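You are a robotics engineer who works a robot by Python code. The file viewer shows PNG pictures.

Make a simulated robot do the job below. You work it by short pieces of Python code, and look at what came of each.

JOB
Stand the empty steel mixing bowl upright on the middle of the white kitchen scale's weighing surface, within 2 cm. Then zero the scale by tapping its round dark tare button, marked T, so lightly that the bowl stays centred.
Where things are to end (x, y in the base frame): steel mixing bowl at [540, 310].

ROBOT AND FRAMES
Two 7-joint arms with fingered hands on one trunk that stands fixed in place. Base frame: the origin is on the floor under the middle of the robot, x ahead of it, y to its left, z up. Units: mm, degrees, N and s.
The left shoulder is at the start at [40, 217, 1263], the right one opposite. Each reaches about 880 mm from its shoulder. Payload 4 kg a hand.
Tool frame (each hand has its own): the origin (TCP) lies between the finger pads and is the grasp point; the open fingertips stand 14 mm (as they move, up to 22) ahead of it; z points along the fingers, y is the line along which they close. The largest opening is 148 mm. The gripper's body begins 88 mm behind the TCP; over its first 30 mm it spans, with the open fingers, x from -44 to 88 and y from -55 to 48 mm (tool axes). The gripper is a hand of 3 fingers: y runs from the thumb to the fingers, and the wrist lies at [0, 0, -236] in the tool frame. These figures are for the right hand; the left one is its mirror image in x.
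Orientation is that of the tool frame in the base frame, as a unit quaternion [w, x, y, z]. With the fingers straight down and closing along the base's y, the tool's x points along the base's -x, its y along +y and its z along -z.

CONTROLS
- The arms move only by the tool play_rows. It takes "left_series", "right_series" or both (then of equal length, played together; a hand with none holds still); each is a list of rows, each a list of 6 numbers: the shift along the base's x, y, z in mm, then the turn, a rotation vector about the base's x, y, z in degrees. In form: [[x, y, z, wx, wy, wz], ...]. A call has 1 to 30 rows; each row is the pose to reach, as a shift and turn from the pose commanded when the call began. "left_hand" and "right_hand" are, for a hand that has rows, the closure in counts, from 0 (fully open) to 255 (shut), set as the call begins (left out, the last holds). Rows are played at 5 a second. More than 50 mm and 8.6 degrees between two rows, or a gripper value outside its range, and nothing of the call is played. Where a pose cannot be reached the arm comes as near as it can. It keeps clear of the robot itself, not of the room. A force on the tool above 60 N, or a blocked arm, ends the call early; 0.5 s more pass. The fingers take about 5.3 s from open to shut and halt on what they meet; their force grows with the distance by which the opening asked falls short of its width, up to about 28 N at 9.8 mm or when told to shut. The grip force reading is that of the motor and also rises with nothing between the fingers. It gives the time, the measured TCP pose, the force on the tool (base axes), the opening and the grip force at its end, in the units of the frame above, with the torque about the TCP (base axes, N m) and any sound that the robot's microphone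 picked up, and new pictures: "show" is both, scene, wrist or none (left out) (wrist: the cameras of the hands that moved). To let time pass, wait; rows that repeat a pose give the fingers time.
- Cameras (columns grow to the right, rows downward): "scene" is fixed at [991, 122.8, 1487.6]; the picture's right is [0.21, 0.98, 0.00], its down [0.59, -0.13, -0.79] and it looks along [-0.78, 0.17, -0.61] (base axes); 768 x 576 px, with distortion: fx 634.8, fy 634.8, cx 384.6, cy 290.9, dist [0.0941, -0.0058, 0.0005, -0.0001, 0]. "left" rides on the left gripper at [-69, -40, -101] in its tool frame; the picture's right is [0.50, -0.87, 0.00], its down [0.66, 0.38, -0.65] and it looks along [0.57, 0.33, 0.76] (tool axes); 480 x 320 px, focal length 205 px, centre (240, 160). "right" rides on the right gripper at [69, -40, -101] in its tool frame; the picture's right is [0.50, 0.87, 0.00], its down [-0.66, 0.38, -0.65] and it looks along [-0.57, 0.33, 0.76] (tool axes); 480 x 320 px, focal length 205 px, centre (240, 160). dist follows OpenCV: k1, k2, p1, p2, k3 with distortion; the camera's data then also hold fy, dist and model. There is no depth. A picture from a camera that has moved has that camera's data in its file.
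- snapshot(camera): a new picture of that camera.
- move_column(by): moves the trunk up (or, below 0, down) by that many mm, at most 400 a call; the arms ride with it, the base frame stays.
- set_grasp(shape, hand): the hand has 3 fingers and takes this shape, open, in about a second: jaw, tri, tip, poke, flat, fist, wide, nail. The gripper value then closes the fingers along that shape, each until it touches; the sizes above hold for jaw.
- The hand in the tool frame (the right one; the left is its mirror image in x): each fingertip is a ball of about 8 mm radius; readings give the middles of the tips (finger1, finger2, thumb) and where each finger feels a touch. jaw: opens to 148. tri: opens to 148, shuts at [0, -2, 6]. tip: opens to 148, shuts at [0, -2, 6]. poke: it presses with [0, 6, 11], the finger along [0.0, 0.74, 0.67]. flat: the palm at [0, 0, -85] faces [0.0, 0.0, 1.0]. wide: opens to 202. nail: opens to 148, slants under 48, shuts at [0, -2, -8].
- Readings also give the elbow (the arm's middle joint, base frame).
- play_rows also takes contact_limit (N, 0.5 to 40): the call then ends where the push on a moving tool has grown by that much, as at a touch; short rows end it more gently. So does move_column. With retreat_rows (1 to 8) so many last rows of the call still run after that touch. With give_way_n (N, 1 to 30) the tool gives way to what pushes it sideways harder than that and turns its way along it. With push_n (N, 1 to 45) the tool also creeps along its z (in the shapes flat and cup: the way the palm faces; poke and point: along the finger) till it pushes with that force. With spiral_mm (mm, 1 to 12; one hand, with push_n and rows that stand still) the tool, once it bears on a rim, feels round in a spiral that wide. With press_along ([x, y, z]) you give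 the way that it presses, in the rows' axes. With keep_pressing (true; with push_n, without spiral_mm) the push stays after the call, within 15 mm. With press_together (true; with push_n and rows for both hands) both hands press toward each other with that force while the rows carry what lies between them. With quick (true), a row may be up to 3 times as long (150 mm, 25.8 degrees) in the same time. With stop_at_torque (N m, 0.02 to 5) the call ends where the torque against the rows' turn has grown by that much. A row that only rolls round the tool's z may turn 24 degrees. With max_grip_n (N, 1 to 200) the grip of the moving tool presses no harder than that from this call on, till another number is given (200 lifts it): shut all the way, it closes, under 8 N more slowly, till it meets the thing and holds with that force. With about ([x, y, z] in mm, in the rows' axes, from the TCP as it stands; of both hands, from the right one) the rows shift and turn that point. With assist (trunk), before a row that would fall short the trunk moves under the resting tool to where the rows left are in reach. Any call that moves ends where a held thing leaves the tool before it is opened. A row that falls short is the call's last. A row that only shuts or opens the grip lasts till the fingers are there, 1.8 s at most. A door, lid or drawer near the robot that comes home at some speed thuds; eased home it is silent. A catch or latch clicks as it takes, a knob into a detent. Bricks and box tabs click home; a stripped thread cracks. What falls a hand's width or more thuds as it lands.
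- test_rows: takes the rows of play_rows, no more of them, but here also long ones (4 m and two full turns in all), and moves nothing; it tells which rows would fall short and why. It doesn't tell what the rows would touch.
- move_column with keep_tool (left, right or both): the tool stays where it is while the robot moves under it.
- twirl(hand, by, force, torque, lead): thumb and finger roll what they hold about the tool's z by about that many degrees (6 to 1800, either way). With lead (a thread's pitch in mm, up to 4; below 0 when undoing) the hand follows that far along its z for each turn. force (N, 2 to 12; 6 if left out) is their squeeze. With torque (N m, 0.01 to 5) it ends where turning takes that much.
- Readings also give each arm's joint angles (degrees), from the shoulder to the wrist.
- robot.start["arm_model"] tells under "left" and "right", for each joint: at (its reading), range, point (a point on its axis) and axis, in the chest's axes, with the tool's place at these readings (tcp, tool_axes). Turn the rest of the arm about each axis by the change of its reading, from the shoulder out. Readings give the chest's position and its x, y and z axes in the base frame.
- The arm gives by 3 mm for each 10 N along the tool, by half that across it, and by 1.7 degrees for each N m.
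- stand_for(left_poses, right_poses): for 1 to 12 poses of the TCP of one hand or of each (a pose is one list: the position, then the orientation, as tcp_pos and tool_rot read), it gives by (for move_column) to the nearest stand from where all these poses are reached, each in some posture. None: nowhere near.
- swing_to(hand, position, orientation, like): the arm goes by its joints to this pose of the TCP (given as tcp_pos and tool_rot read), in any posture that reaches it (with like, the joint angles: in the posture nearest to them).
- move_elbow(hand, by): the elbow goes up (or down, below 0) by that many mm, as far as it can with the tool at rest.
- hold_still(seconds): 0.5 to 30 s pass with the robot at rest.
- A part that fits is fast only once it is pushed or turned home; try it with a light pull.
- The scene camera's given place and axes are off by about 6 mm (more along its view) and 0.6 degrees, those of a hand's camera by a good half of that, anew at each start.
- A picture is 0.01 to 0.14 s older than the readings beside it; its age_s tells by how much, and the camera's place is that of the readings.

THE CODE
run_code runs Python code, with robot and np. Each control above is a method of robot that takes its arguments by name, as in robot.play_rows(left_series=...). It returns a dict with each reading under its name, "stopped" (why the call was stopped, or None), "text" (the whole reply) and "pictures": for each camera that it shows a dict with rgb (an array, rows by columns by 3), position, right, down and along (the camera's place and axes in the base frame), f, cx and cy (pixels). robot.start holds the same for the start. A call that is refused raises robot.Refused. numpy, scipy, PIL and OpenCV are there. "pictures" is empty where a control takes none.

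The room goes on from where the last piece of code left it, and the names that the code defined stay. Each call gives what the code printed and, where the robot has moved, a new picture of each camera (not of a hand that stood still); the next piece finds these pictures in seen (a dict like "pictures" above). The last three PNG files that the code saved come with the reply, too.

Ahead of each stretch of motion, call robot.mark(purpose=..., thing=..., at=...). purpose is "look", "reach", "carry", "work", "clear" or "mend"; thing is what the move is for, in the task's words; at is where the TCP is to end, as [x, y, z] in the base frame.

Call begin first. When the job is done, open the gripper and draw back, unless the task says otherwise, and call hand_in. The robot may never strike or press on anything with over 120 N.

Request:
begin()

```text
The code runs in /workdir/runs/start0.
t: 0.0
left_tcp_pos: [164.3, 588.5, 1135.1]
left_tool_rot: [0.0, 0.0, 1.0, 0.0]
left_contact_force: [0.0, -0.1, -0.5]
left_torque: [0.01, 0.01, 0.01]
left_grip_width: 147.7
left_grasp_force: 0.0
left_shape: jaw
left_fingertips: [[-71.0, 40.7, 6.6], [71.1, 40.4, 5.3], [-0.3, -82.0, 6.7]]
left_joint angles: [98.8, 24.5, 71.9, 114.8, 33.5, 123.8, 85.1]
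left_elbow: [353.9, 392.9, 1318.7]
right_tcp_pos: [380.2, 55.3, 1141.4]
right_tool_rot: [-0.001, -0.001, 1.0, 0.0]
right_contact_force: [-0.4, -0.4, -0.7]
right_torque: [0.0, 0.03, -0.01]
right_grip_width: 148.0
right_grasp_force: 0.0
right_shape: jaw
right_fingertips: [[71.3, 40.9, 6.6], [-71.6, 40.9, 6.3], [-0.1, -81.9, 6.6]]
right_joint angles: [101.6, 5.9, -81.1, 105.1, -116.6, 119.0, 150.7]
right_elbow: [399.4, -222.7, 1340.6]
trunk travel left (down, up): [-432.0, 73.0]
chest position: [6.3, 2.3, 1262.8]
chest axes: [[1.0, 0.0, -0.0041], [0.0, 1.0, -0.002], [0.0041, 0.002, 1.0]]
at 0 s; pictures: scene, right, left
```

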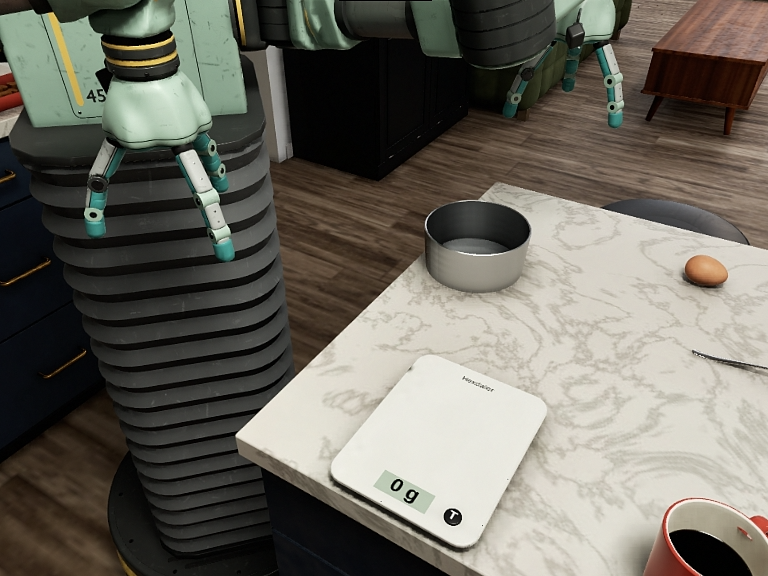

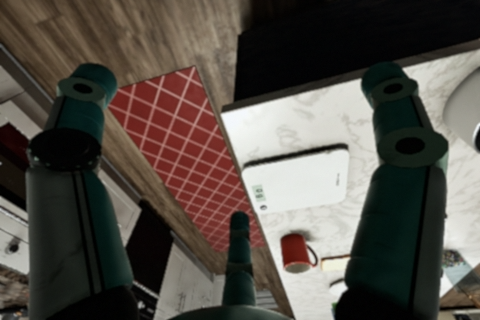

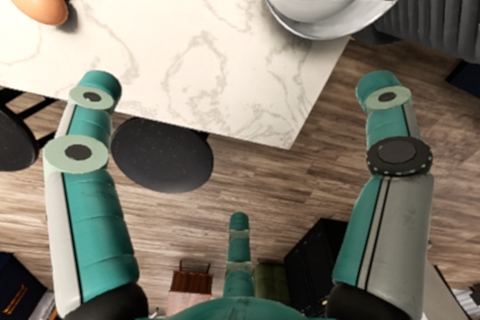

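```python
import numpy as np, cv2
from PIL import Image
S=robot.start
print({k:v for k,v in S.items() if k not in('pictures','text')})
for k,p in S['pictures'].items():
    print(k,{a:b for a,b in p.items() if a!='rgb'})
    Image.fromarray(p['rgb']).save(f'start_{k}.png')
def crop(p,box,s,name):
    im=Image.fromarray(p['rgb'] if isinstance(p,dict) else p).crop(box)
    im=im.resize((im.width*s,im.height*s),Image.BICUBIC); im.save(name)
P0=S['pictures']
crop(P0['scene'],(400,170,560,310),6,'c1.png')
crop(P0['scene'],(310,340,570,570),4,'c2.png')
crop(P0['right'],(0,0,480,320),3,'c3.png')
```

```text
{'stopped': None, 't': 0.0, 'left_tcp_pos': [164.3, 588.5, 1135.1], 'left_tool_rot': [0.0, 0.0, 1.0, 0.0], 'left_contact_force': [0.0, -0.1, -0.5], 'left_torque': [0.01, 0.01, 0.01], 'left_grip_width': 147.7, 'left_grasp_force': 0.0, 'left_shape': 'jaw', 'left_fingertips': [[-71.0, 40.7, 6.6], [71.1, 40.4, 5.3], [-0.3, -82.0, 6.7]], 'left_joint angles': [98.8, 24.5, 71.9, 114.8, 33.5, 123.8, 85.1], 'left_elbow': [353.9, 392.9, 1318.7], 'right_tcp_pos': [380.2, 55.3, 1141.4], 'right_tool_rot': [-0.001, -0.001, 1.0, 0.0], 'right_contact_force': [-0.4, -0.4, -0.7], 'right_torque': [0.0, 0.03, -0.01], 'right_grip_width': 148.0, 'right_grasp_force': 0.0, 'right_shape': 'jaw', 'right_fingertips': [[71.3, 40.9, 6.6], [-71.6, 40.9, 6.3], [-0.1, -81.9, 6.6]], 'right_joint angles': [101.6, 5.9, -81.1, 105.1, -116.6, 119.0, 150.7], 'right_elbow': [399.4, -222.7, 1340.6], 'trunk travel left (down, up)': [-432.0, 73.0], 'chest position': [6.3, 2.3, 1262.8], 'chest axes': [[1.0, 0.0, -0.0041], [0.0, 1.0, -0.002], [0.0041, 0.002, 1.0]], 'arm_model': {'left': {'at': [98.83, 24.51, 71.87, 114.83, 33.49, 123.84, 85.13], 'range': [[-66.0, 170.0], [-23.0, 147.0], [-147.0, 147.0], [2.0, 144.0],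 [-164.0, 164.0], [-164.0, 164.0], [-172.0, 172.0]], 'point': [[34.9, 143.9, 1.3], [34.9, 214.1, 1.4], [133.3, 259.5, 17.2], [349.9, 391.4, 61.5], [299.9, 467.9, 83.0], [153.5, 583.2, 113.9], [153.9, 583.3, 58.9]], 'axis': [[0.0, -1.0, -0.002], [-0.1575, -0.002, 0.9875], [-0.8986, -0.4145, -0.1441], [-0.0222, -0.285, 0.9583], [0.7751, -0.6103, -0.1636], [0.07, -0.8642, 0.4982], [-0.0072, -0.0029, 1.0]], 'slides': [False, False, False, False, False, False, False], 'tcp': [155.2, 583.9, -121.7], 'tool_axes': [[-1.0, 0.0, -0.0072], [0.0, 1.0, 0.0029], [0.0072, 0.0029, -1.0]]}, 'right': {'at': [101.6, 5.86, -81.06, 105.14, -116.57, 118.98, 150.66], 'range': [[-66.0, 170.0], [-23.0, 147.0], [-147.0, 147.0], [2.0, 144.0], [-164.0, 164.0], [-164.0, 164.0], [-172.0, 172.0]], 'point': [[34.9, -148.9, 0.7], [34.9, -219.1, 0.5], [141.5, -230.3, 22.9], [392.5, -227.0, 80.2], [404.4, -135.6, 97.8], [368.5, 48.6, 119.6], [368.9, 48.8, 64.6]], 'axis': [[0.0, -1.0, -0.002], [0.2051, 0.0019, -0.9787], [0.9736, -0.1025, 0.2038], [-0.2181, -0.1565, 0.9633], [-0.1897, 0.975, 0.1155], [-0.7518, 0.4263, -0.5031], [0.0059, 0.0035, -1.0]], 'slides': [False, False, False, False, False, False, False], 'tcp': [369.9, 49.4, -116.1], 'tool_axes': [[-1.0, 0.0003, -0.0059], [0.0002, 1.0, 0.0035], [0.0059, 0.0035, -1.0]]}}}
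scene {'position': array([ 991. ,  122.8, 1487.6]), 'right': array([0.214 , 0.9768, 0.    ]), 'down': array([ 0.5946, -0.1303, -0.7934]), 'along': array([-0.775 ,  0.1698, -0.6087]), 'f': 634.8, 'cx': 384.6, 'cy': 290.9, 'fy': 634.8, 'dist': array([ 0.0941, -0.0058,  0.0005, -0.0001,  0.    ]), 'model': 'radial', 'age_s': 0.042}
right {'position': array([ 310.1,   14.2, 1243.8]), 'right': array([-4.983e-01,  8.670e-01,  8.000e-04]), 'down': array([0.6578, 0.3774, 0.6518]), 'along': array([ 0.5647,  0.3253, -0.7584]), 'f': 205.0, 'cx': 240.0, 'cy': 160.0, 'age_s': 0.026}
left {'position': array([ 233.5,  548.5, 1237.1]), 'right': array([-0.4999, -0.8661,  0.0037]), 'down': array([-0.6538,  0.3801,  0.6543]), 'along': array([-0.5681,  0.3246, -0.7562]), 'f': 205.0, 'cx': 240.0, 'cy': 160.0, 'age_s': 0.039}
at 0 s; pictures: c1.png, c2.png, c3.png
```

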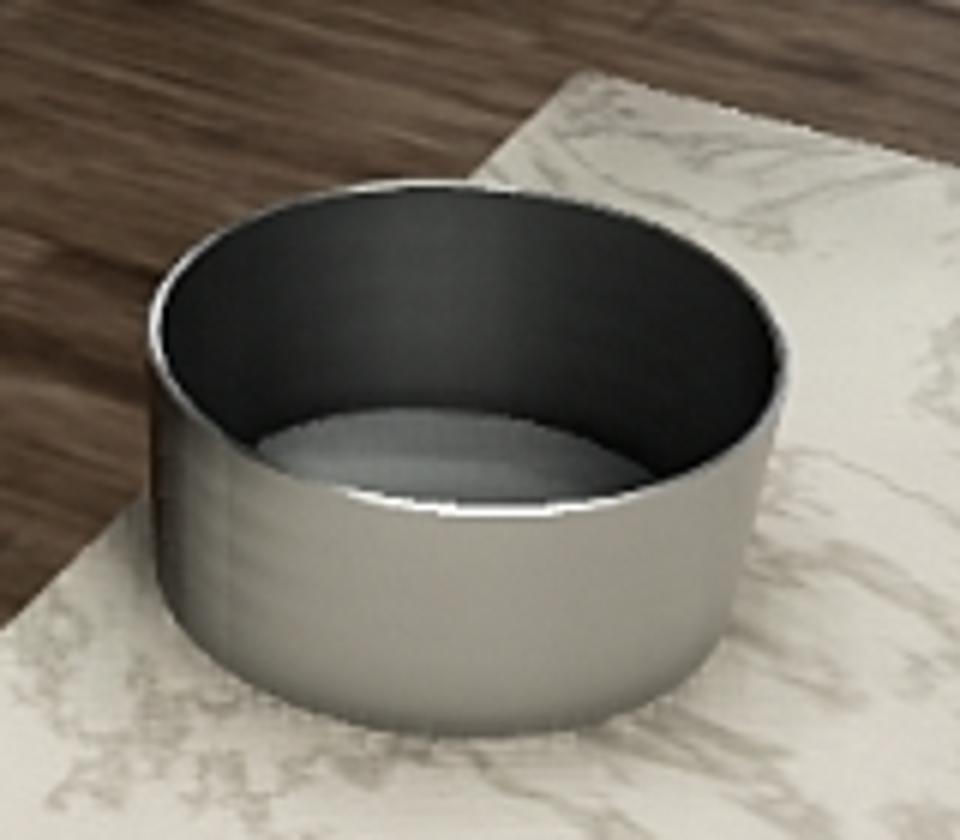

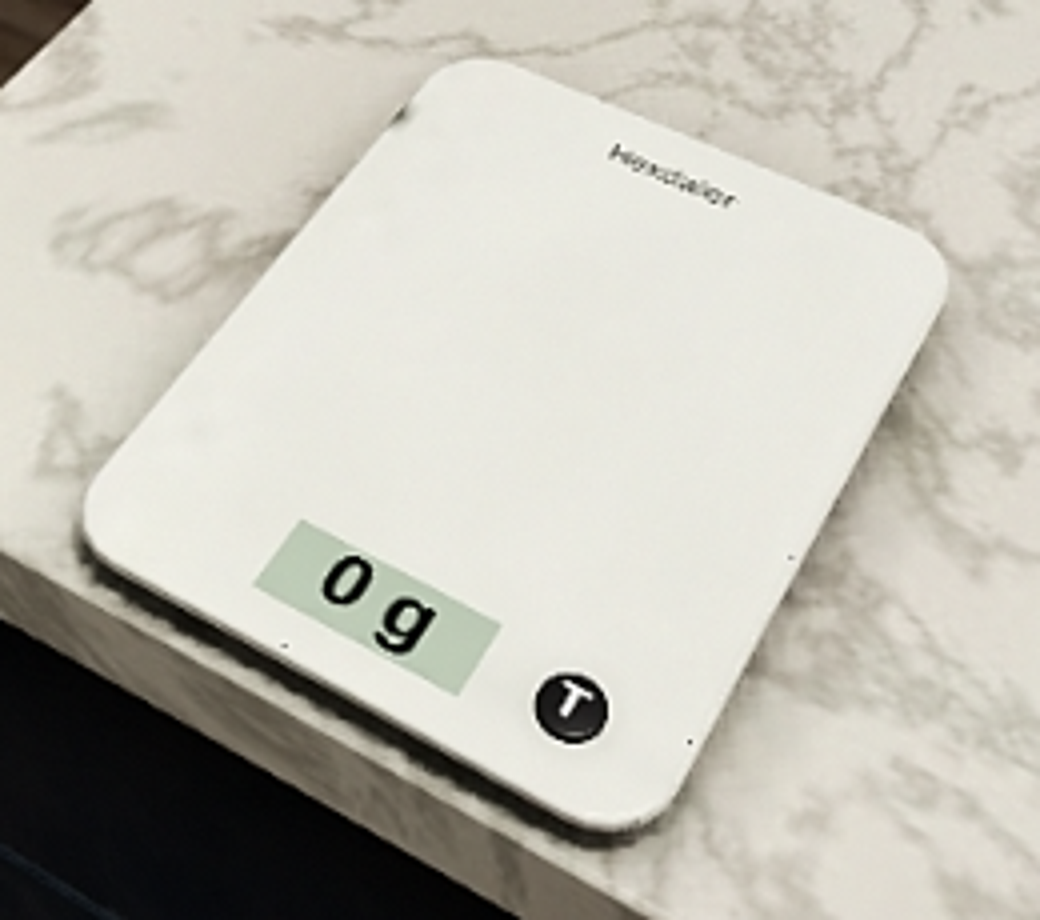

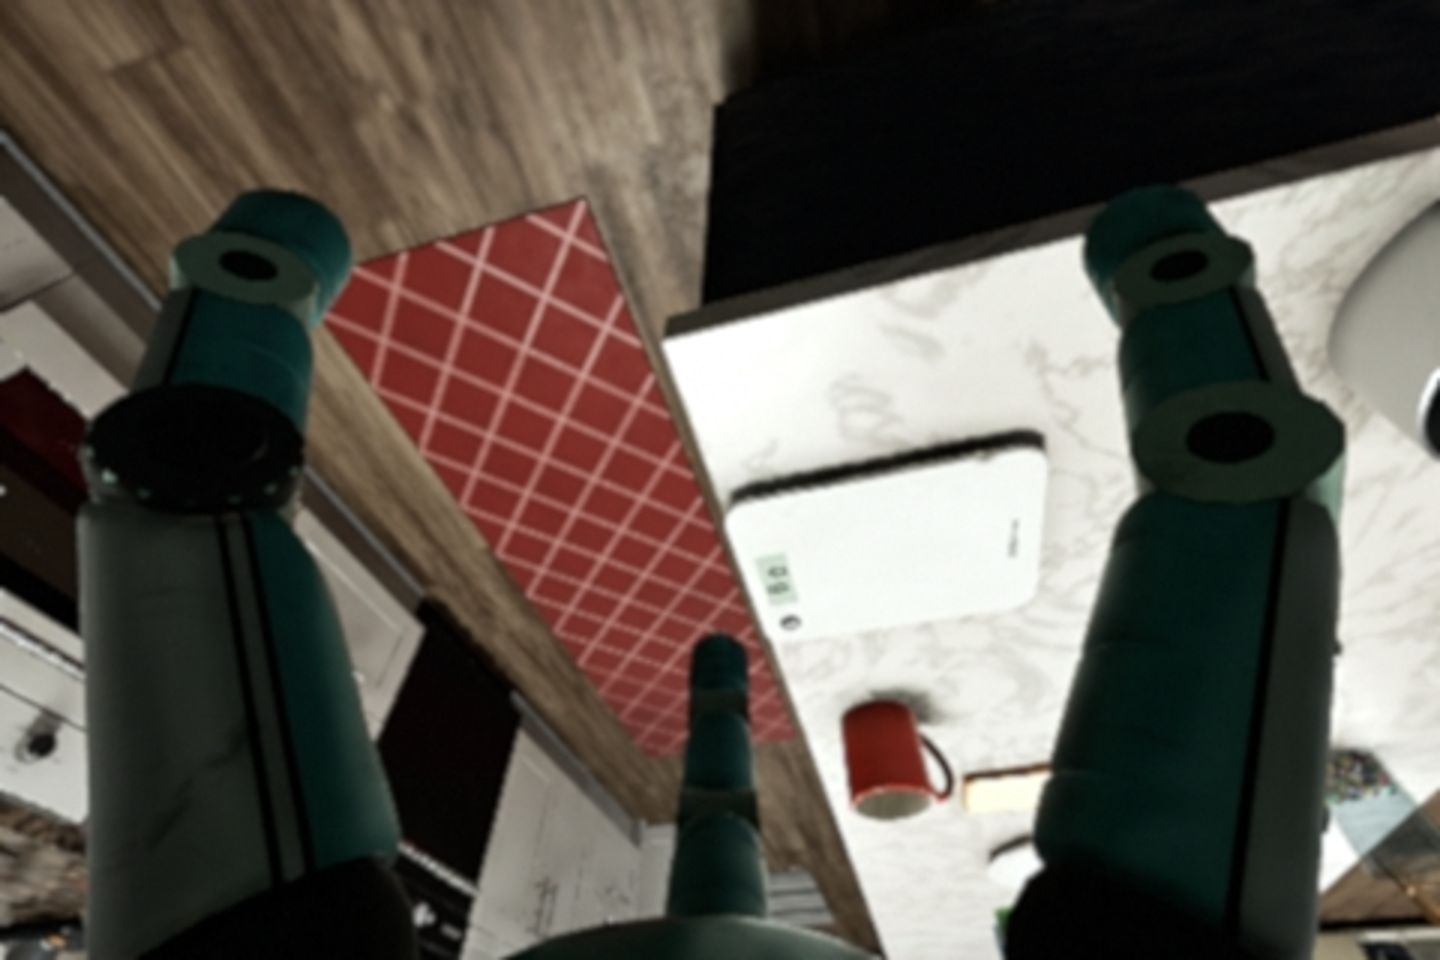

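```python
def ray(p,u,v):
    if 'dist' in p:
        K=np.array([[p['f'],0,p['cx']],[0,p.get('fy',p['f']),p['cy']],[0,0,1]])
        x,y=cv2.undistortPoints(np.array([[[u,v]]],float),K,np.array(p['dist']))[0,0]
    else:
        x=(u-p['cx'])/p['f'];y=(v-p['cy'])/p['f']
    d=np.array(p['along'])+x*np.array(p['right'])+y*np.array(p['down'])
    return np.array(p['position'],float),d/np.linalg.norm(d)
def onz(p,u,v,z):
    o,d=ray(p,u,v);return o+d*(z-o[2])/d[2]
def tri(*obs):
    A=np.zeros((3,3));b=np.zeros(3);R=[]
    for p,u,v in obs:
        o,d=ray(p,u,v);M=np.eye(3)-np.outer(d,d);A+=M;b+=M@o;R.append((o,M))
    X=np.linalg.solve(A,b);return X.round(1),[round(float(np.linalg.norm(M@(X-o))),1) for o,M in R]
def proj(p,X):
    X=np.atleast_2d(X)-p['position']
    z=X@p['along'];x=X@p['right']/z;y=X@p['down']/z
    if 'dist' in p:
        k1,k2,p1,p2,k3=p['dist'];r2=x*x+y*y;g=1+k1*r2+k2*r2**2+k3*r2**3
        x,y=x*g+2*p1*x*y+p2*(r2+2*x*x),y*g+p1*(r2+2*y*y)+2*p2*x*y
    return np.c_[p['f']*x+p['cx'],p['f']*y+p['cy']]
s,r,l=P0['scene'],P0['right'],P0['left']
print('corner',tri((s,236,434),(r,664/3,343/3)))
print('T',tri((s,452.5,516.7),(r,790/3,622/3)))
print('logo',tri((s,478,384),(r,1014/3,538/3)))
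print('disp',tri((s,404.3,492),(r,775/3,579/3)))
print('corner2',tri((s,497,182),(l,289,149)))
print('egg',tri((s,706,271),(l,35,0)))
crop(l,(0,0,480,320),3,'c3.png')
```

```text
corner (array([481.8,  66.9, 911.4]), [7.1, 7.1])
T (array([647.8, 270.1, 932.1]), [5.2, 5.2])
logo (array([483.5, 352.8, 933. ]), [5.3, 5.3])
disp (array([610.2, 230.9, 930.3]), [5.0, 5.0])
corner2 (array([-58.4, 585.7, 890.7]), [7.4, 7.4])
egg (array([336.5, 754.7, 933.8]), [6.1, 6.1])
at 0 s; pictures: c3.png
```

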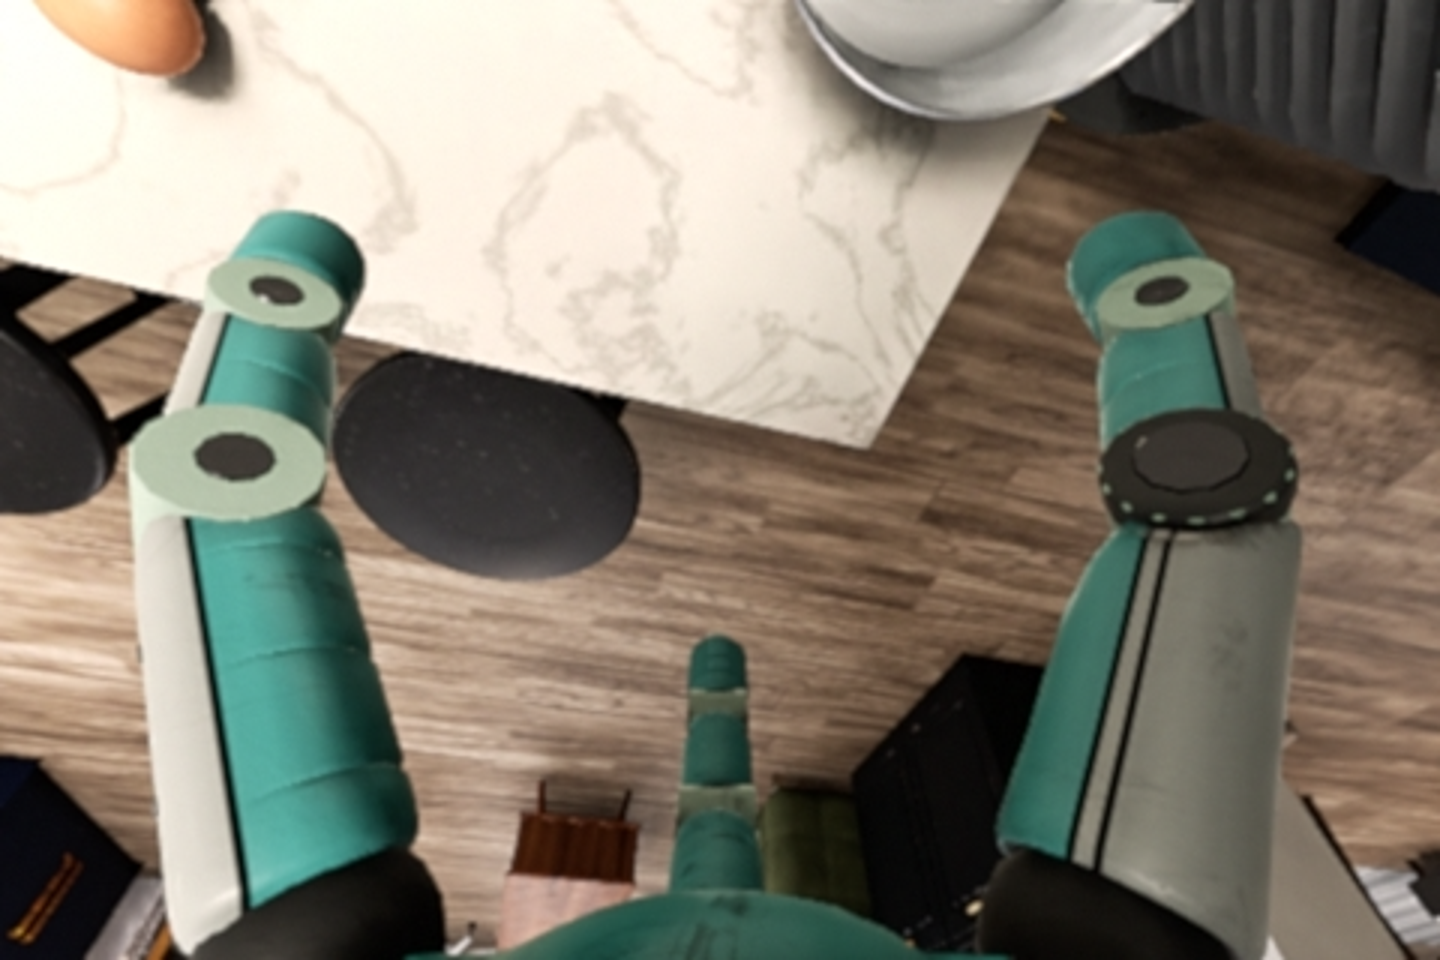

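```python
from scipy.spatial.transform import Rotation as Rot
def Rq(q): return Rot.from_quat([q[1],q[2],q[3],q[0]]).as_matrix()
def qR(R):
    q=Rot.from_matrix(R).as_quat();return [q[3],q[0],q[1],q[2]]
def tips(st,h): return np.array(st[h+'_tcp_pos'])+np.array(st[h+'_fingertips'])@Rq(st[h+'_tool_rot']).T
def ov(p,box,sc,name,pts=(),curves=(),balls=(),gamma=1):
    a=p['rgb']
    if gamma!=1:a=(255*(a/255.)**gamma).astype(np.uint8)
    im=Image.fromarray(a).crop(box);im=np.array(im.resize((im.width*sc,im.height*sc),Image.BICUBIC))
    T=lambda uv:((np.array(uv)+.5-box[:2])*sc).round().astype(np.int32)
    for X in pts: cv2.circle(im,tuple(map(int,T(proj(p,X)[0]))),2,(255,0,0),-1)
    for X in balls:
        d=(X-p['position'])@p['along']
        cv2.circle(im,tuple(map(int,T(proj(p,X)[0]))),int(8*p['f']/d*sc),(255,0,0),1)
    for C in curves: cv2.polylines(im,[T(proj(p,C))],False,(255,0,255),1)
    if name: Image.fromarray(im).save(name)
    return im
for h in('left','right'):print(h,proj(s,tips(S,h)),proj(P0[h],tips(S,h)))
ov(s,(70,120,260,280),5,'c1.png',balls=tips(S,'right'))
ov(s,(480,20,650,150),6,'c2.png',balls=tips(S,'left'))
a=ov(l,(0,0,480,320),2,None,balls=tips(S,'left'));b=ov(r,(0,0,480,320),2,None,balls=tips(S,'right'),gamma=.6)
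Image.fromarray(np.vstack([a,b])).save('c3.png')
```

```text
left [[626.47246722 123.56305683]
 [579.87700742  86.83923798]
 [522.06339107 112.88540064]] [[103.97286953  80.59581041]
 [240.11461597 217.11256261]
 [374.02469997  79.9857898 ]]
right [[235.60192412 185.01058417]
 [241.11849099 252.89708862]
 [115.06387122 228.93045095]] [[375.2025153   82.66852896]
 [240.61648752 217.63812323]
 [107.52451284  84.53902336]]
at 0 s; pictures: c1.png, c2.png, c3.png
```

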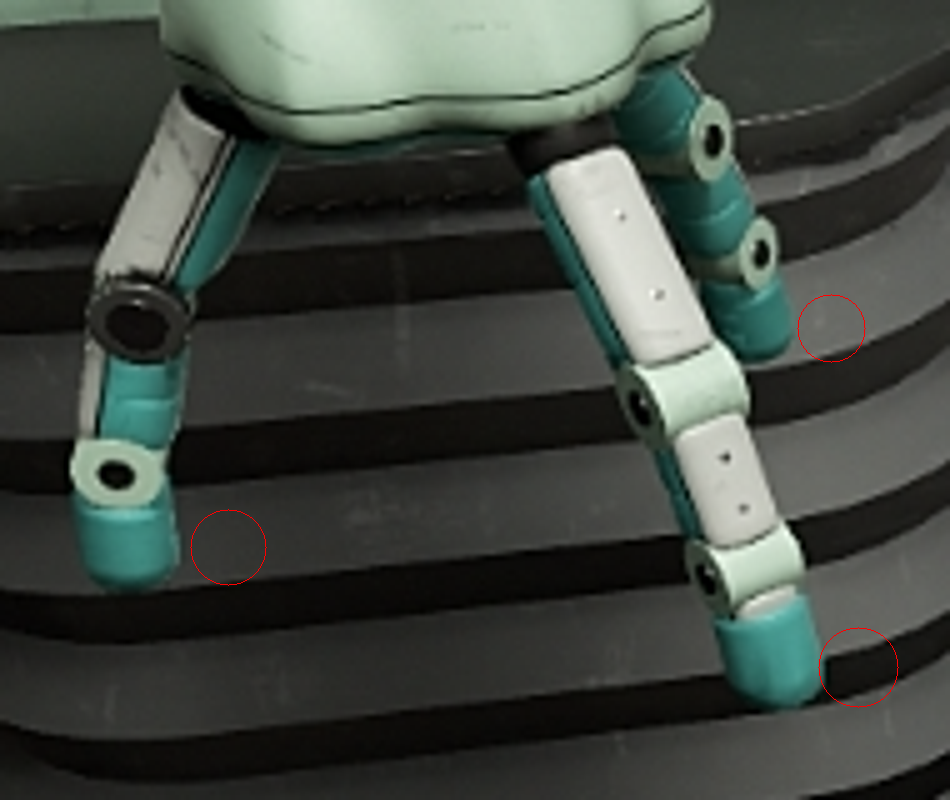

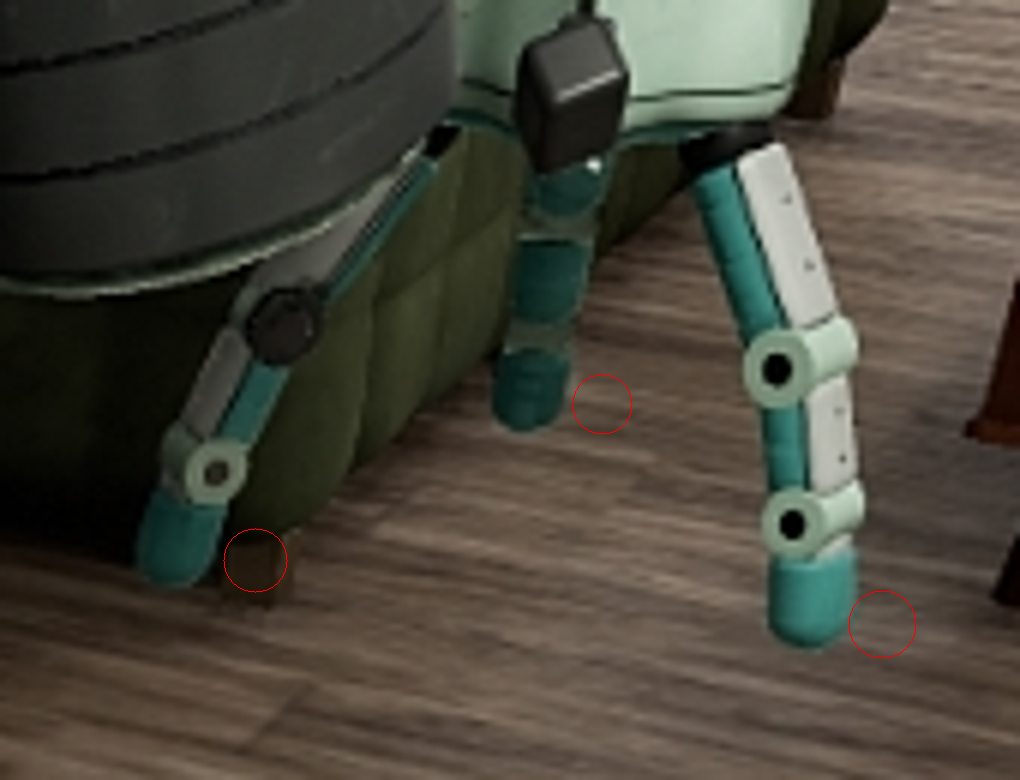

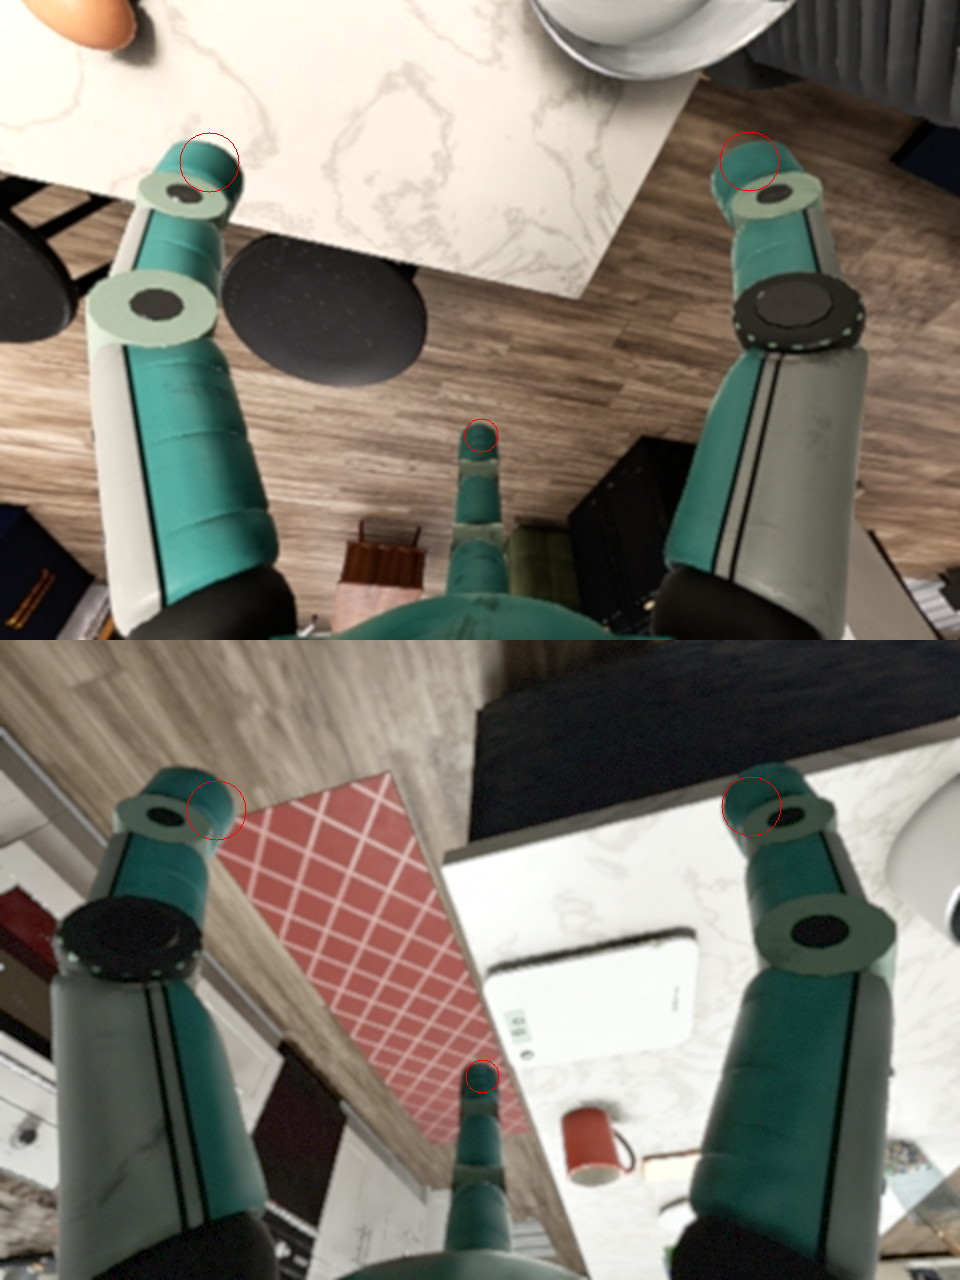

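```python
def avgsnap(c,n=4):
    ps=[robot.snapshot(camera=c)['pictures'][c] for i in range(n)]
    p=dict(ps[0]);p['rgb']=np.mean([q['rgb'] for q in ps],0).round().astype(np.uint8);return p
s0=avgsnap('scene');r0=avgsnap('right');l0=avgsnap('left')
print(r0['position'],l0['position'])
ov(r0,(210,90,370,230),7,'c1.png',gamma=1.6)
ov(l0,(150,0,410,170),5,'c2.png',gamma=2)
ov(s0,(410,170,768,330),4,'c3.png',gamma=1.8)
```

```text
[ 310.1   14.2 1243.8] [ 233.5  548.5 1237.1]
at 0 s; pictures: c1.png, c2.png, c3.png
```

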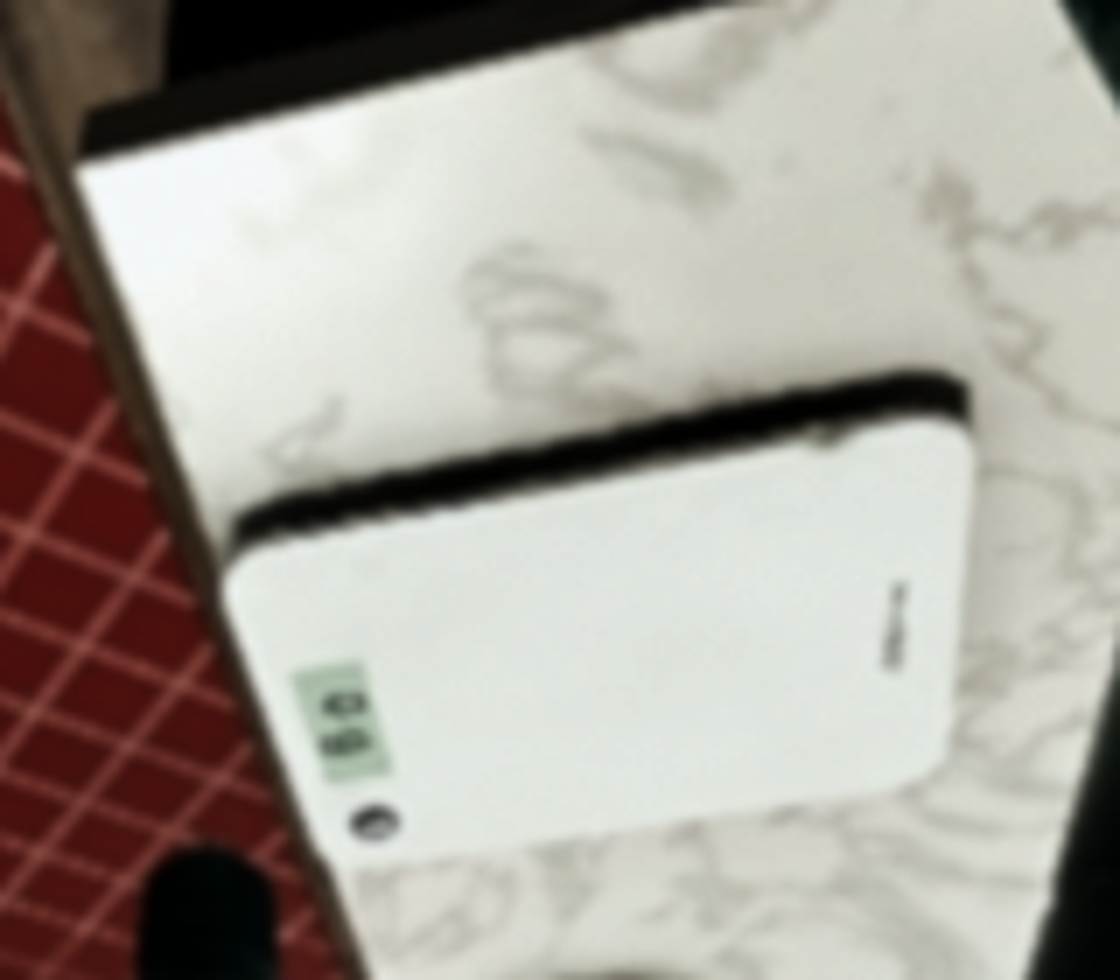

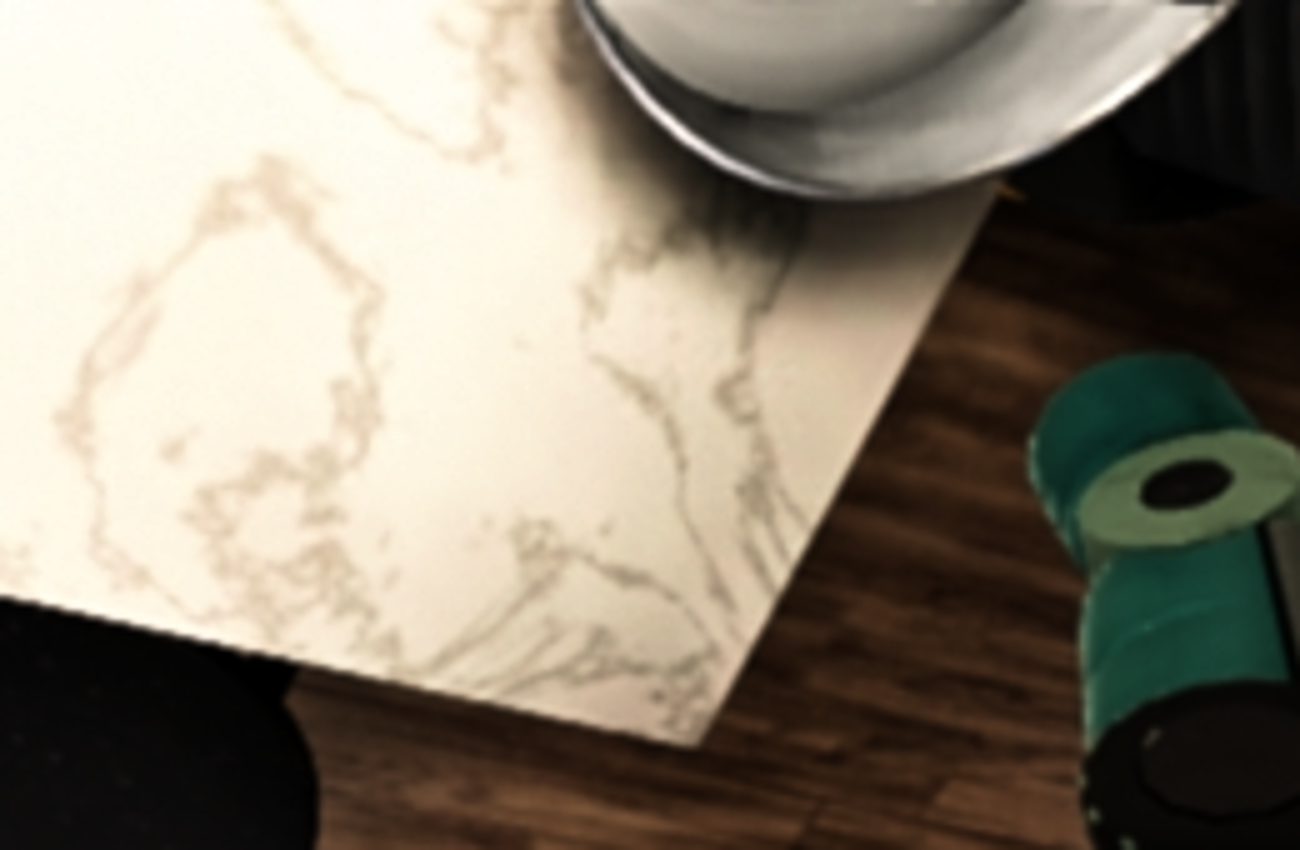

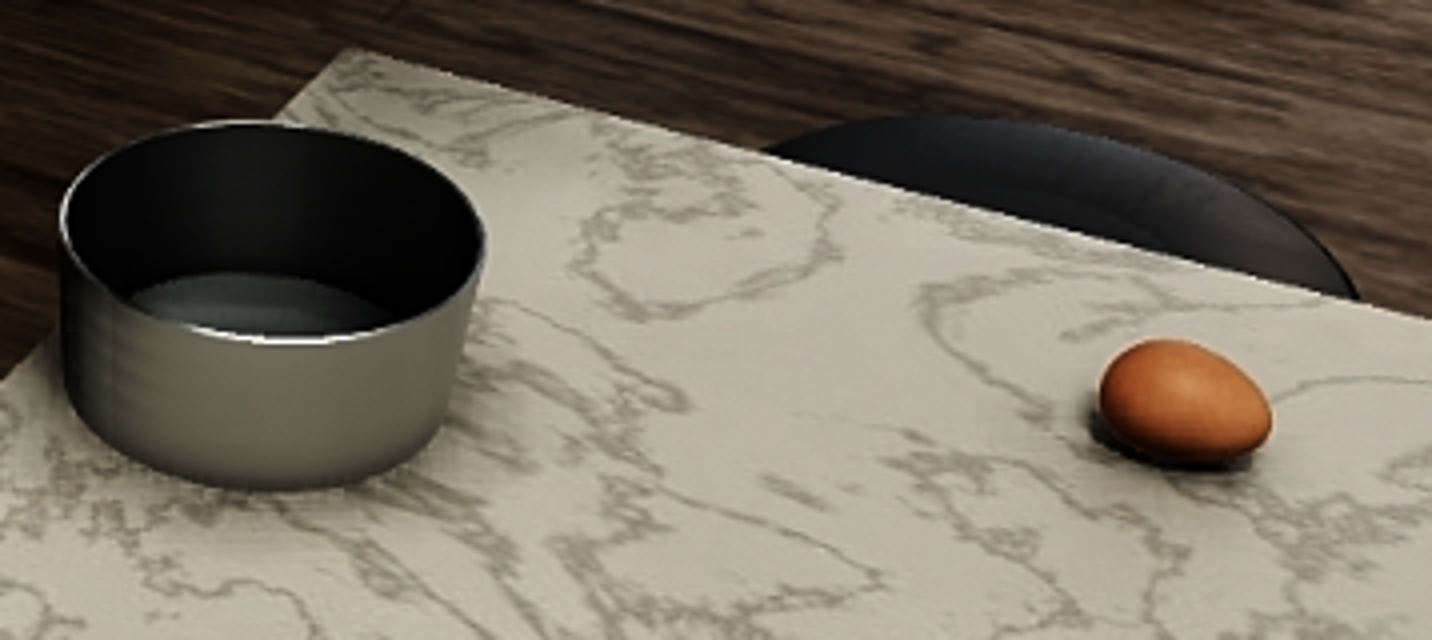

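```python
from scipy.optimize import least_squares
def cor(p,e):
    A=np.array([p['right'],p['down'],p['along']]).T
    U,_,Vt=np.linalg.svd(A);A=U@Vt
    B=A@Rot.from_rotvec(np.radians(e[3:])).as_matrix()
    q=dict(p);q['position']=np.array(p['position'])+A@e[:3];q['right'],q['down'],q['along']=B.T;return q
def C(box,sc): return lambda x,y:(box[0]+x/sc-.5,box[1]+y/sc-.5)
cR=C((70,120),5);cL=C((480,20),6);cS=C((310,340),4);cB=C((400,170),6);cE=C((410,170),4);cr=C((210,90),7);cl=C((150,0),5)
IM={'s0':('scene',s0),'r0':('right',r0),'l0':('left',l0)}
known=[('s0',X,uv,1.2) for X,uv in zip(tips(S,'right'),[cR(756,322),cR(772,664),cR(128,548)])]
known+=[('s0',X,uv,1.2) for X,uv in zip(tips(S,'left'),[cL(811,611),cL(528,398),cL(173,552)])]
PT={'A':('c',[('s0',(235.5,434)),('r0',cr(73,166))]),
 'B':('c',[('s0',cE(347,46)),('l0',cl(697,747))]),
 'sp':('c',[('s0',cE(748,235)),('l0',cl(175,446))]),
 'lp':('c',[('s0',cE(640,316)),('l0',cl(268,163))]),
 'bl':('c',[('s0',cE(478,160)),('l0',cl(532,540))]),
 'T':('t',[('s0',cS(571,707)),('r0',cr(374,822))]),
 'logo':('s',[('s0',cS(673,176)),('r0',cr(895,626))]),
 'chip':('s',[('s0',cS(401,116)),('r0',cr(820,437))]),
 'd1':('s',[('s0',cS(302,519)),('r0',cr(360,658))]),
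 'd2':('s',[('s0',cS(502,625)),('r0',cr(394,770))]),
 'd3':('s',[('s0',cS(460,697)),('r0',cr(329,785))]),
 'd4':('s',[('s0',cS(253,584)),('r0',cr(291,672))])}
RIM=[('s0',cB(*a)) for a in [(148,330),(176,264),(260,211),(350,185),(440,179),(560,193),(680,237),(760,298),(790,360),(762,432),(680,484),(590,510),(500,517),(400,510),(300,481),(200,424)]]
RIM+=[('l0',cl(*a)) for a in [(577,5),(610,65),(680,141),(760,185),(860,202),(1000,178),(1110,116),(1236,5)]]
def circ(c,R,z,n=73):
    t=np.linspace(0,2*np.pi,n);return np.c_[c[0]+R*np.cos(t),c[1]+R*np.sin(t),np.full(n,z)]
def BA(extra=None):
    names=list(PT)
    x0=np.r_[np.zeros(18),910,930,230,450,985,75,np.concatenate([onz(IM[PT[n][1][0][0]][1],*PT[n][1][0][1],920)[:2] for n in names])]
    def f(x):
        E={'scene':x[:6],'left':x[6:12],'right':x[12:18]}
        cam={k:cor(p,E[c]) for k,(c,p) in IM.items()}
        res=[x[:6]/[6,6,9,.6,.6,.6],x[6:12]/[3,3,4,.35,.35,.35],x[12:18]/[3,3,4,.35,.35,.35]]
        for k,X,uv,sg in known: res.append((proj(cam[k],X)[0]-uv)/sg)
        Z={'c':x[18],'s':x[19],'t':x[19]+1}
        for i,n in enumerate(names):
            X=np.r_[x[24+2*i:26+2*i],Z[PT[n][0]]]
            for k,uv in PT[n][1]: res.append((proj(cam[k],X)[0]-uv)/.7)
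        for k,uv in RIM: res.append([(np.linalg.norm(onz(cam[k],*uv,x[22])[:2]-x[20:22])-x[23])/1.2])
        if extra: res.append(extra(x))
        return np.concatenate(res)
    o=least_squares(f,x0);x=o.x;sd=np.sqrt(np.diag(np.linalg.inv(o.jac.T@o.jac)))
    print('cost',2*o.cost,len(o.fun)-len(x));print('cams',x[:18].reshape(3,6).round(2));print('zc zs bx by zr R',x[18:24].round(1),sd[18:24].round(1))
    pts={n:x[24+2*i:26+2*i] for i,n in enumerate(names)};print({n:v.round(1).tolist() for n,v in pts.items()})
    return x,pts,o
x,pts,o=BA();print(o.fun.round(1))
E={'scene':x[:6],'left':x[6:12],'right':x[12:18]}
sc=cor(s0,E['scene'])
cv=[circ(x[20:22],x[23],x[22]),circ(x[20:22],x[23],x[18])]
ov(sc,(400,170,560,310),6,'c1.png',curves=cv)
ov(cor(r0,E['right']),(380,30,480,200),5,'c2.png',curves=cv)
ov(sc,(310,340,570,570),4,'c3.png',pts=[[540,310,x[19]]],curves=[circ([540,310],x[23],x[19])]);
```

```text
cost 16.857528402010992 54
cams [[ 7.77  1.37  6.41  0.08  0.59  0.31]
 [-0.99 -1.43  1.99  0.13  0.   -0.15]
 [ 1.91  0.36  2.85  0.07  0.06  0.17]]
zc zs bx by zr R [907.7 927.5 216.3 454.2 975.8  80. ] [2.4 2.7 2.8 1.5 2.  0.4]
{'A': [480.7, 74.8], 'B': [-34.1, 588.7], 'sp': [166.2, 690.8], 'lp': [214.7, 618.1], 'bl': [79.8, 606.1], 'T': [649.3, 278.4], 'logo': [485.7, 364.0], 'chip': [442.9, 290.2], 'd1': [581.3, 227.0], 'd2': [623.2, 268.9], 'd3': [640.2, 253.1], 'd4': [597.6, 210.5]}
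[ 1.3  0.2  0.7  0.1  1.   0.5 -0.3 -0.5  0.5  0.4  0.  -0.4  0.6  0.1
  0.7  0.2  0.2  0.5 -0.8  0.3  0.4  0.3  0.7 -0.1 -0.7  0.4  0.1 -0.4
  1.1 -0.1 -0.4  0.1  0.6  0.2  0.3 -0.4  0.3 -0.2  0.2 -0.1  0.2 -0.1
 -0.3  0.9 -0.1  0.4 -0.3 -0.7 -0.4 -0.3 -0.   0.   0.1 -0.1  0.2 -0.1
 -0.3 -0.4 -0.3  0.   0.4  0.6  0.  -0.  -0.  -0.  -0.  -0.1 -0.1  0.2
  0.1  0.  -0.1 -0.3  0.2 -0.1 -0.4 -0.3 -0.3 -0.4 -0.7  0.6  0.7  0.4
 -0.5 -0.4  0.2 -0.1 -0.6  0.   0.2  0.8  0.  -0.2 -0.1  0.1  0.1 -0.1
 -0.3  0.4  0.  -0.2]
at 0 s; pictures: c1.png, c2.png, c3.png
```

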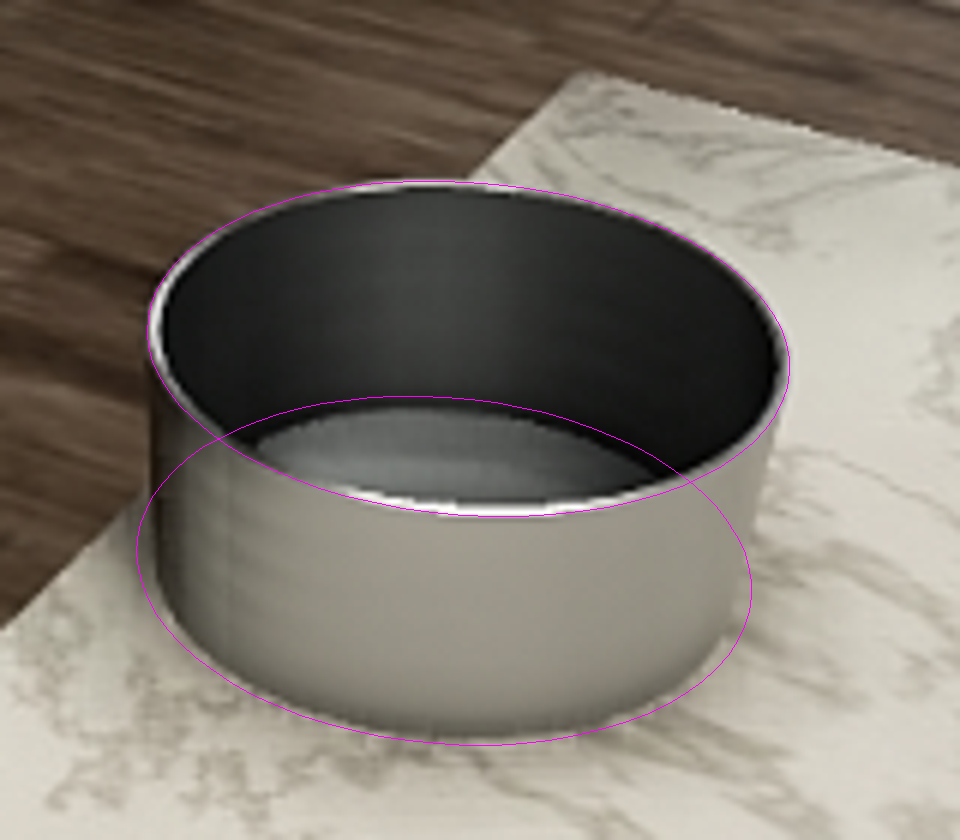

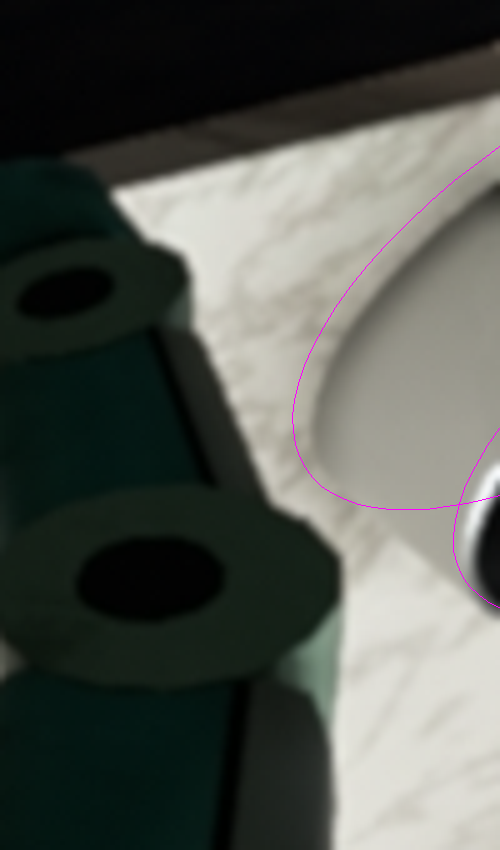

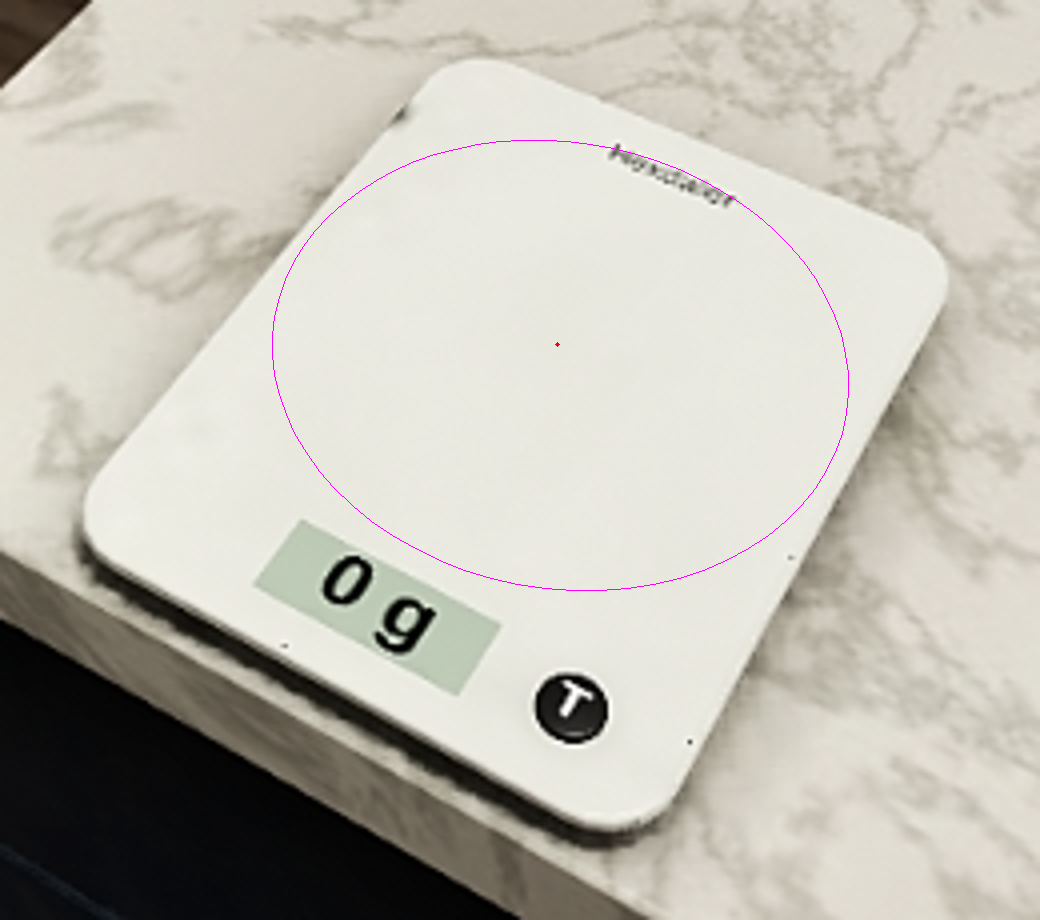

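```python
lc=cor(l0,E['left']);R0=Rq(S['left_tool_rot']);T0=np.array(S['left_tcp_pos'])
def onfinger(p,uv,ang,off,R0,T0):
    o,d=ray(p,*uv);o=R0.T@(o-T0);d=R0.T@d
    e=np.array([np.cos(ang),np.sin(ang),0]);n=np.array([-e[1],e[0],0])
    if o@n<0:n=-n
    X=o+d*(off-o@n)/(d@n);return round(X@e,1),round(X[2],1)
for off in(9,11):
  print(off,[onfinger(lc,(u/3-.5,v/3-.5),np.radians(150),off,R0,T0) for u,v in[(277,290),(234,456)]],
   [onfinger(sc,cL(u,v),np.radians(150),off,R0,T0) for u,v in[(791,523),(776,369)]],
   [onfinger(sc,cL(u,v),np.radians(-90),off,R0,T0) for u,v in[(216,472),(283,325),(440,140)]])
for a in [(470,40),(975,240),(650,855),(62,528)]: print(onz(sc,*cS(*a),x[19]))
print('mug',tri((sc,716,545),(cor(r0,E['right']),892/3,800/3)))
AM=S['arm_model']
def fk(h,q,st):
    m=AM[h];P=np.array(m['point']+[m['tcp']],float);A=np.array(m['axis'],float);A/=np.linalg.norm(A,axis=1)[:,None];Rt=np.array(m['tool_axes']).T
    for i in range(7):
        Ri=Rot.from_rotvec(A[i]*np.radians(q[i]-m['at'][i])).as_matrix()
        P[i+1:]=(P[i+1:]-P[i])@Ri.T+P[i];A[i+1:]=A[i+1:]@Ri.T;Rt=Ri@Rt
    Cx=np.array(st['chest axes']).T
    return P@Cx.T+st['chest position'],Cx@Rt
print(fk('left',S['left_joint angles'],S))
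for y1,y2 in[(0,0),(0,-30),(0,-50),(-15,-45)]:
    rows=[[52,-134,-110,0,0,y1],[52,-134,-175,0,0,y1],[52,-134,-120,0,0,y1],[376,-278,-120,0,0,y2],[376,-278,-155,0,0,y2]]
    print(y1,y2,robot.test_rows(left_series=rows)['text'])
```

```text
9 [(np.float64(74.8), np.float64(-20.2)), (np.float64(64.4), np.float64(-49.4))] [(np.float64(77.6), np.float64(-15.8)), (np.float64(65.7), np.float64(-47.1))] [(np.float64(79.8), np.float64(-15.4)), (np.float64(68.4), np.float64(-48.1)), (np.float64(37.4), np.float64(-85.7))]
11 [(np.float64(73.7), np.float64(-22.8)), (np.float64(63.6), np.float64(-51.1))] [(np.float64(78.6), np.float64(-16.7)), (np.float64(66.7), np.float64(-47.9))] [(np.float64(80.8), np.float64(-16.2)), (np.float64(69.4), np.float64(-48.8)), (np.float64(38.5), np.float64(-86.3))]
[414.50030108 320.90551487 927.50306154]
[529.06110425 440.80965018 927.50306154]
[688.55226119 284.67035554 927.50306154]
[569.81964853 165.43256731 927.50306154]
mug (array([758.4, 461.1, 997. ]), [0.8, 0.8])
(array([[  41.20533   ,  146.2026    , 1263.66911   ],
       [  41.20571885,  216.4028    , 1263.62871009],
       [ 139.68633392,  261.81700775, 1278.88412407],
       [ 356.51355892,  393.77153054, 1321.90721188],
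       [ 306.66874235,  470.36118186, 1343.44861033],
       [ 160.49593893,  585.84588578, 1374.7345615 ],
       [ 160.61813432,  585.81649021, 1319.73258737],
       [ 161.00627015,  585.99161713, 1139.12553472]]), array([[-1.00003067e+00,  1.66156445e-03,  2.15022277e-03],
       [ 1.63369046e-03,  1.00000469e+00,  5.47433793e-04],
       [-2.14931668e-03,  5.50979694e-04, -1.00003807e+00]]))
0 0 left hand would fall short: row 4, 5 (row 4: the arm would meet the other arm; short by 131.0 mm and 0.0 degrees; another posture of the arm reaches the last pose; with assist the robot looks for a place from which the rows are in reach)
left fingertips at the last pose, as now bent (base frame): [[610.0, 350.0, 976.0], [468.0, 350.0, 976.0], [539.0, 227.0, 976.0]]
0 -30 left hand would fall short: row 4, 5 (row 4: the arm would meet the other arm; short by 7.0 mm and 1.0 degrees; another posture of the arm reaches the last pose; with assist the robot looks for a place from which the rows are in reach)
left fingertips at the last pose, as now bent (base frame): [[621.0, 309.0, 976.0], [498.0, 380.0, 976.0], [498.0, 238.0, 976.0]]
0 -50 every row is in reach
left fingertips at the last pose, as now bent (base frame): [[616.0, 281.0, 976.0], [525.0, 390.0, 976.0], [476.0, 256.0, 976.0]]
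-15 -45 every row is in reach
left fingertips at the last pose, as now bent (base frame): [[618.0, 288.0, 976.0], [518.0, 388.0, 976.0], [481.0, 251.0, 976.0]]
at 0 s; pictures: scene
```

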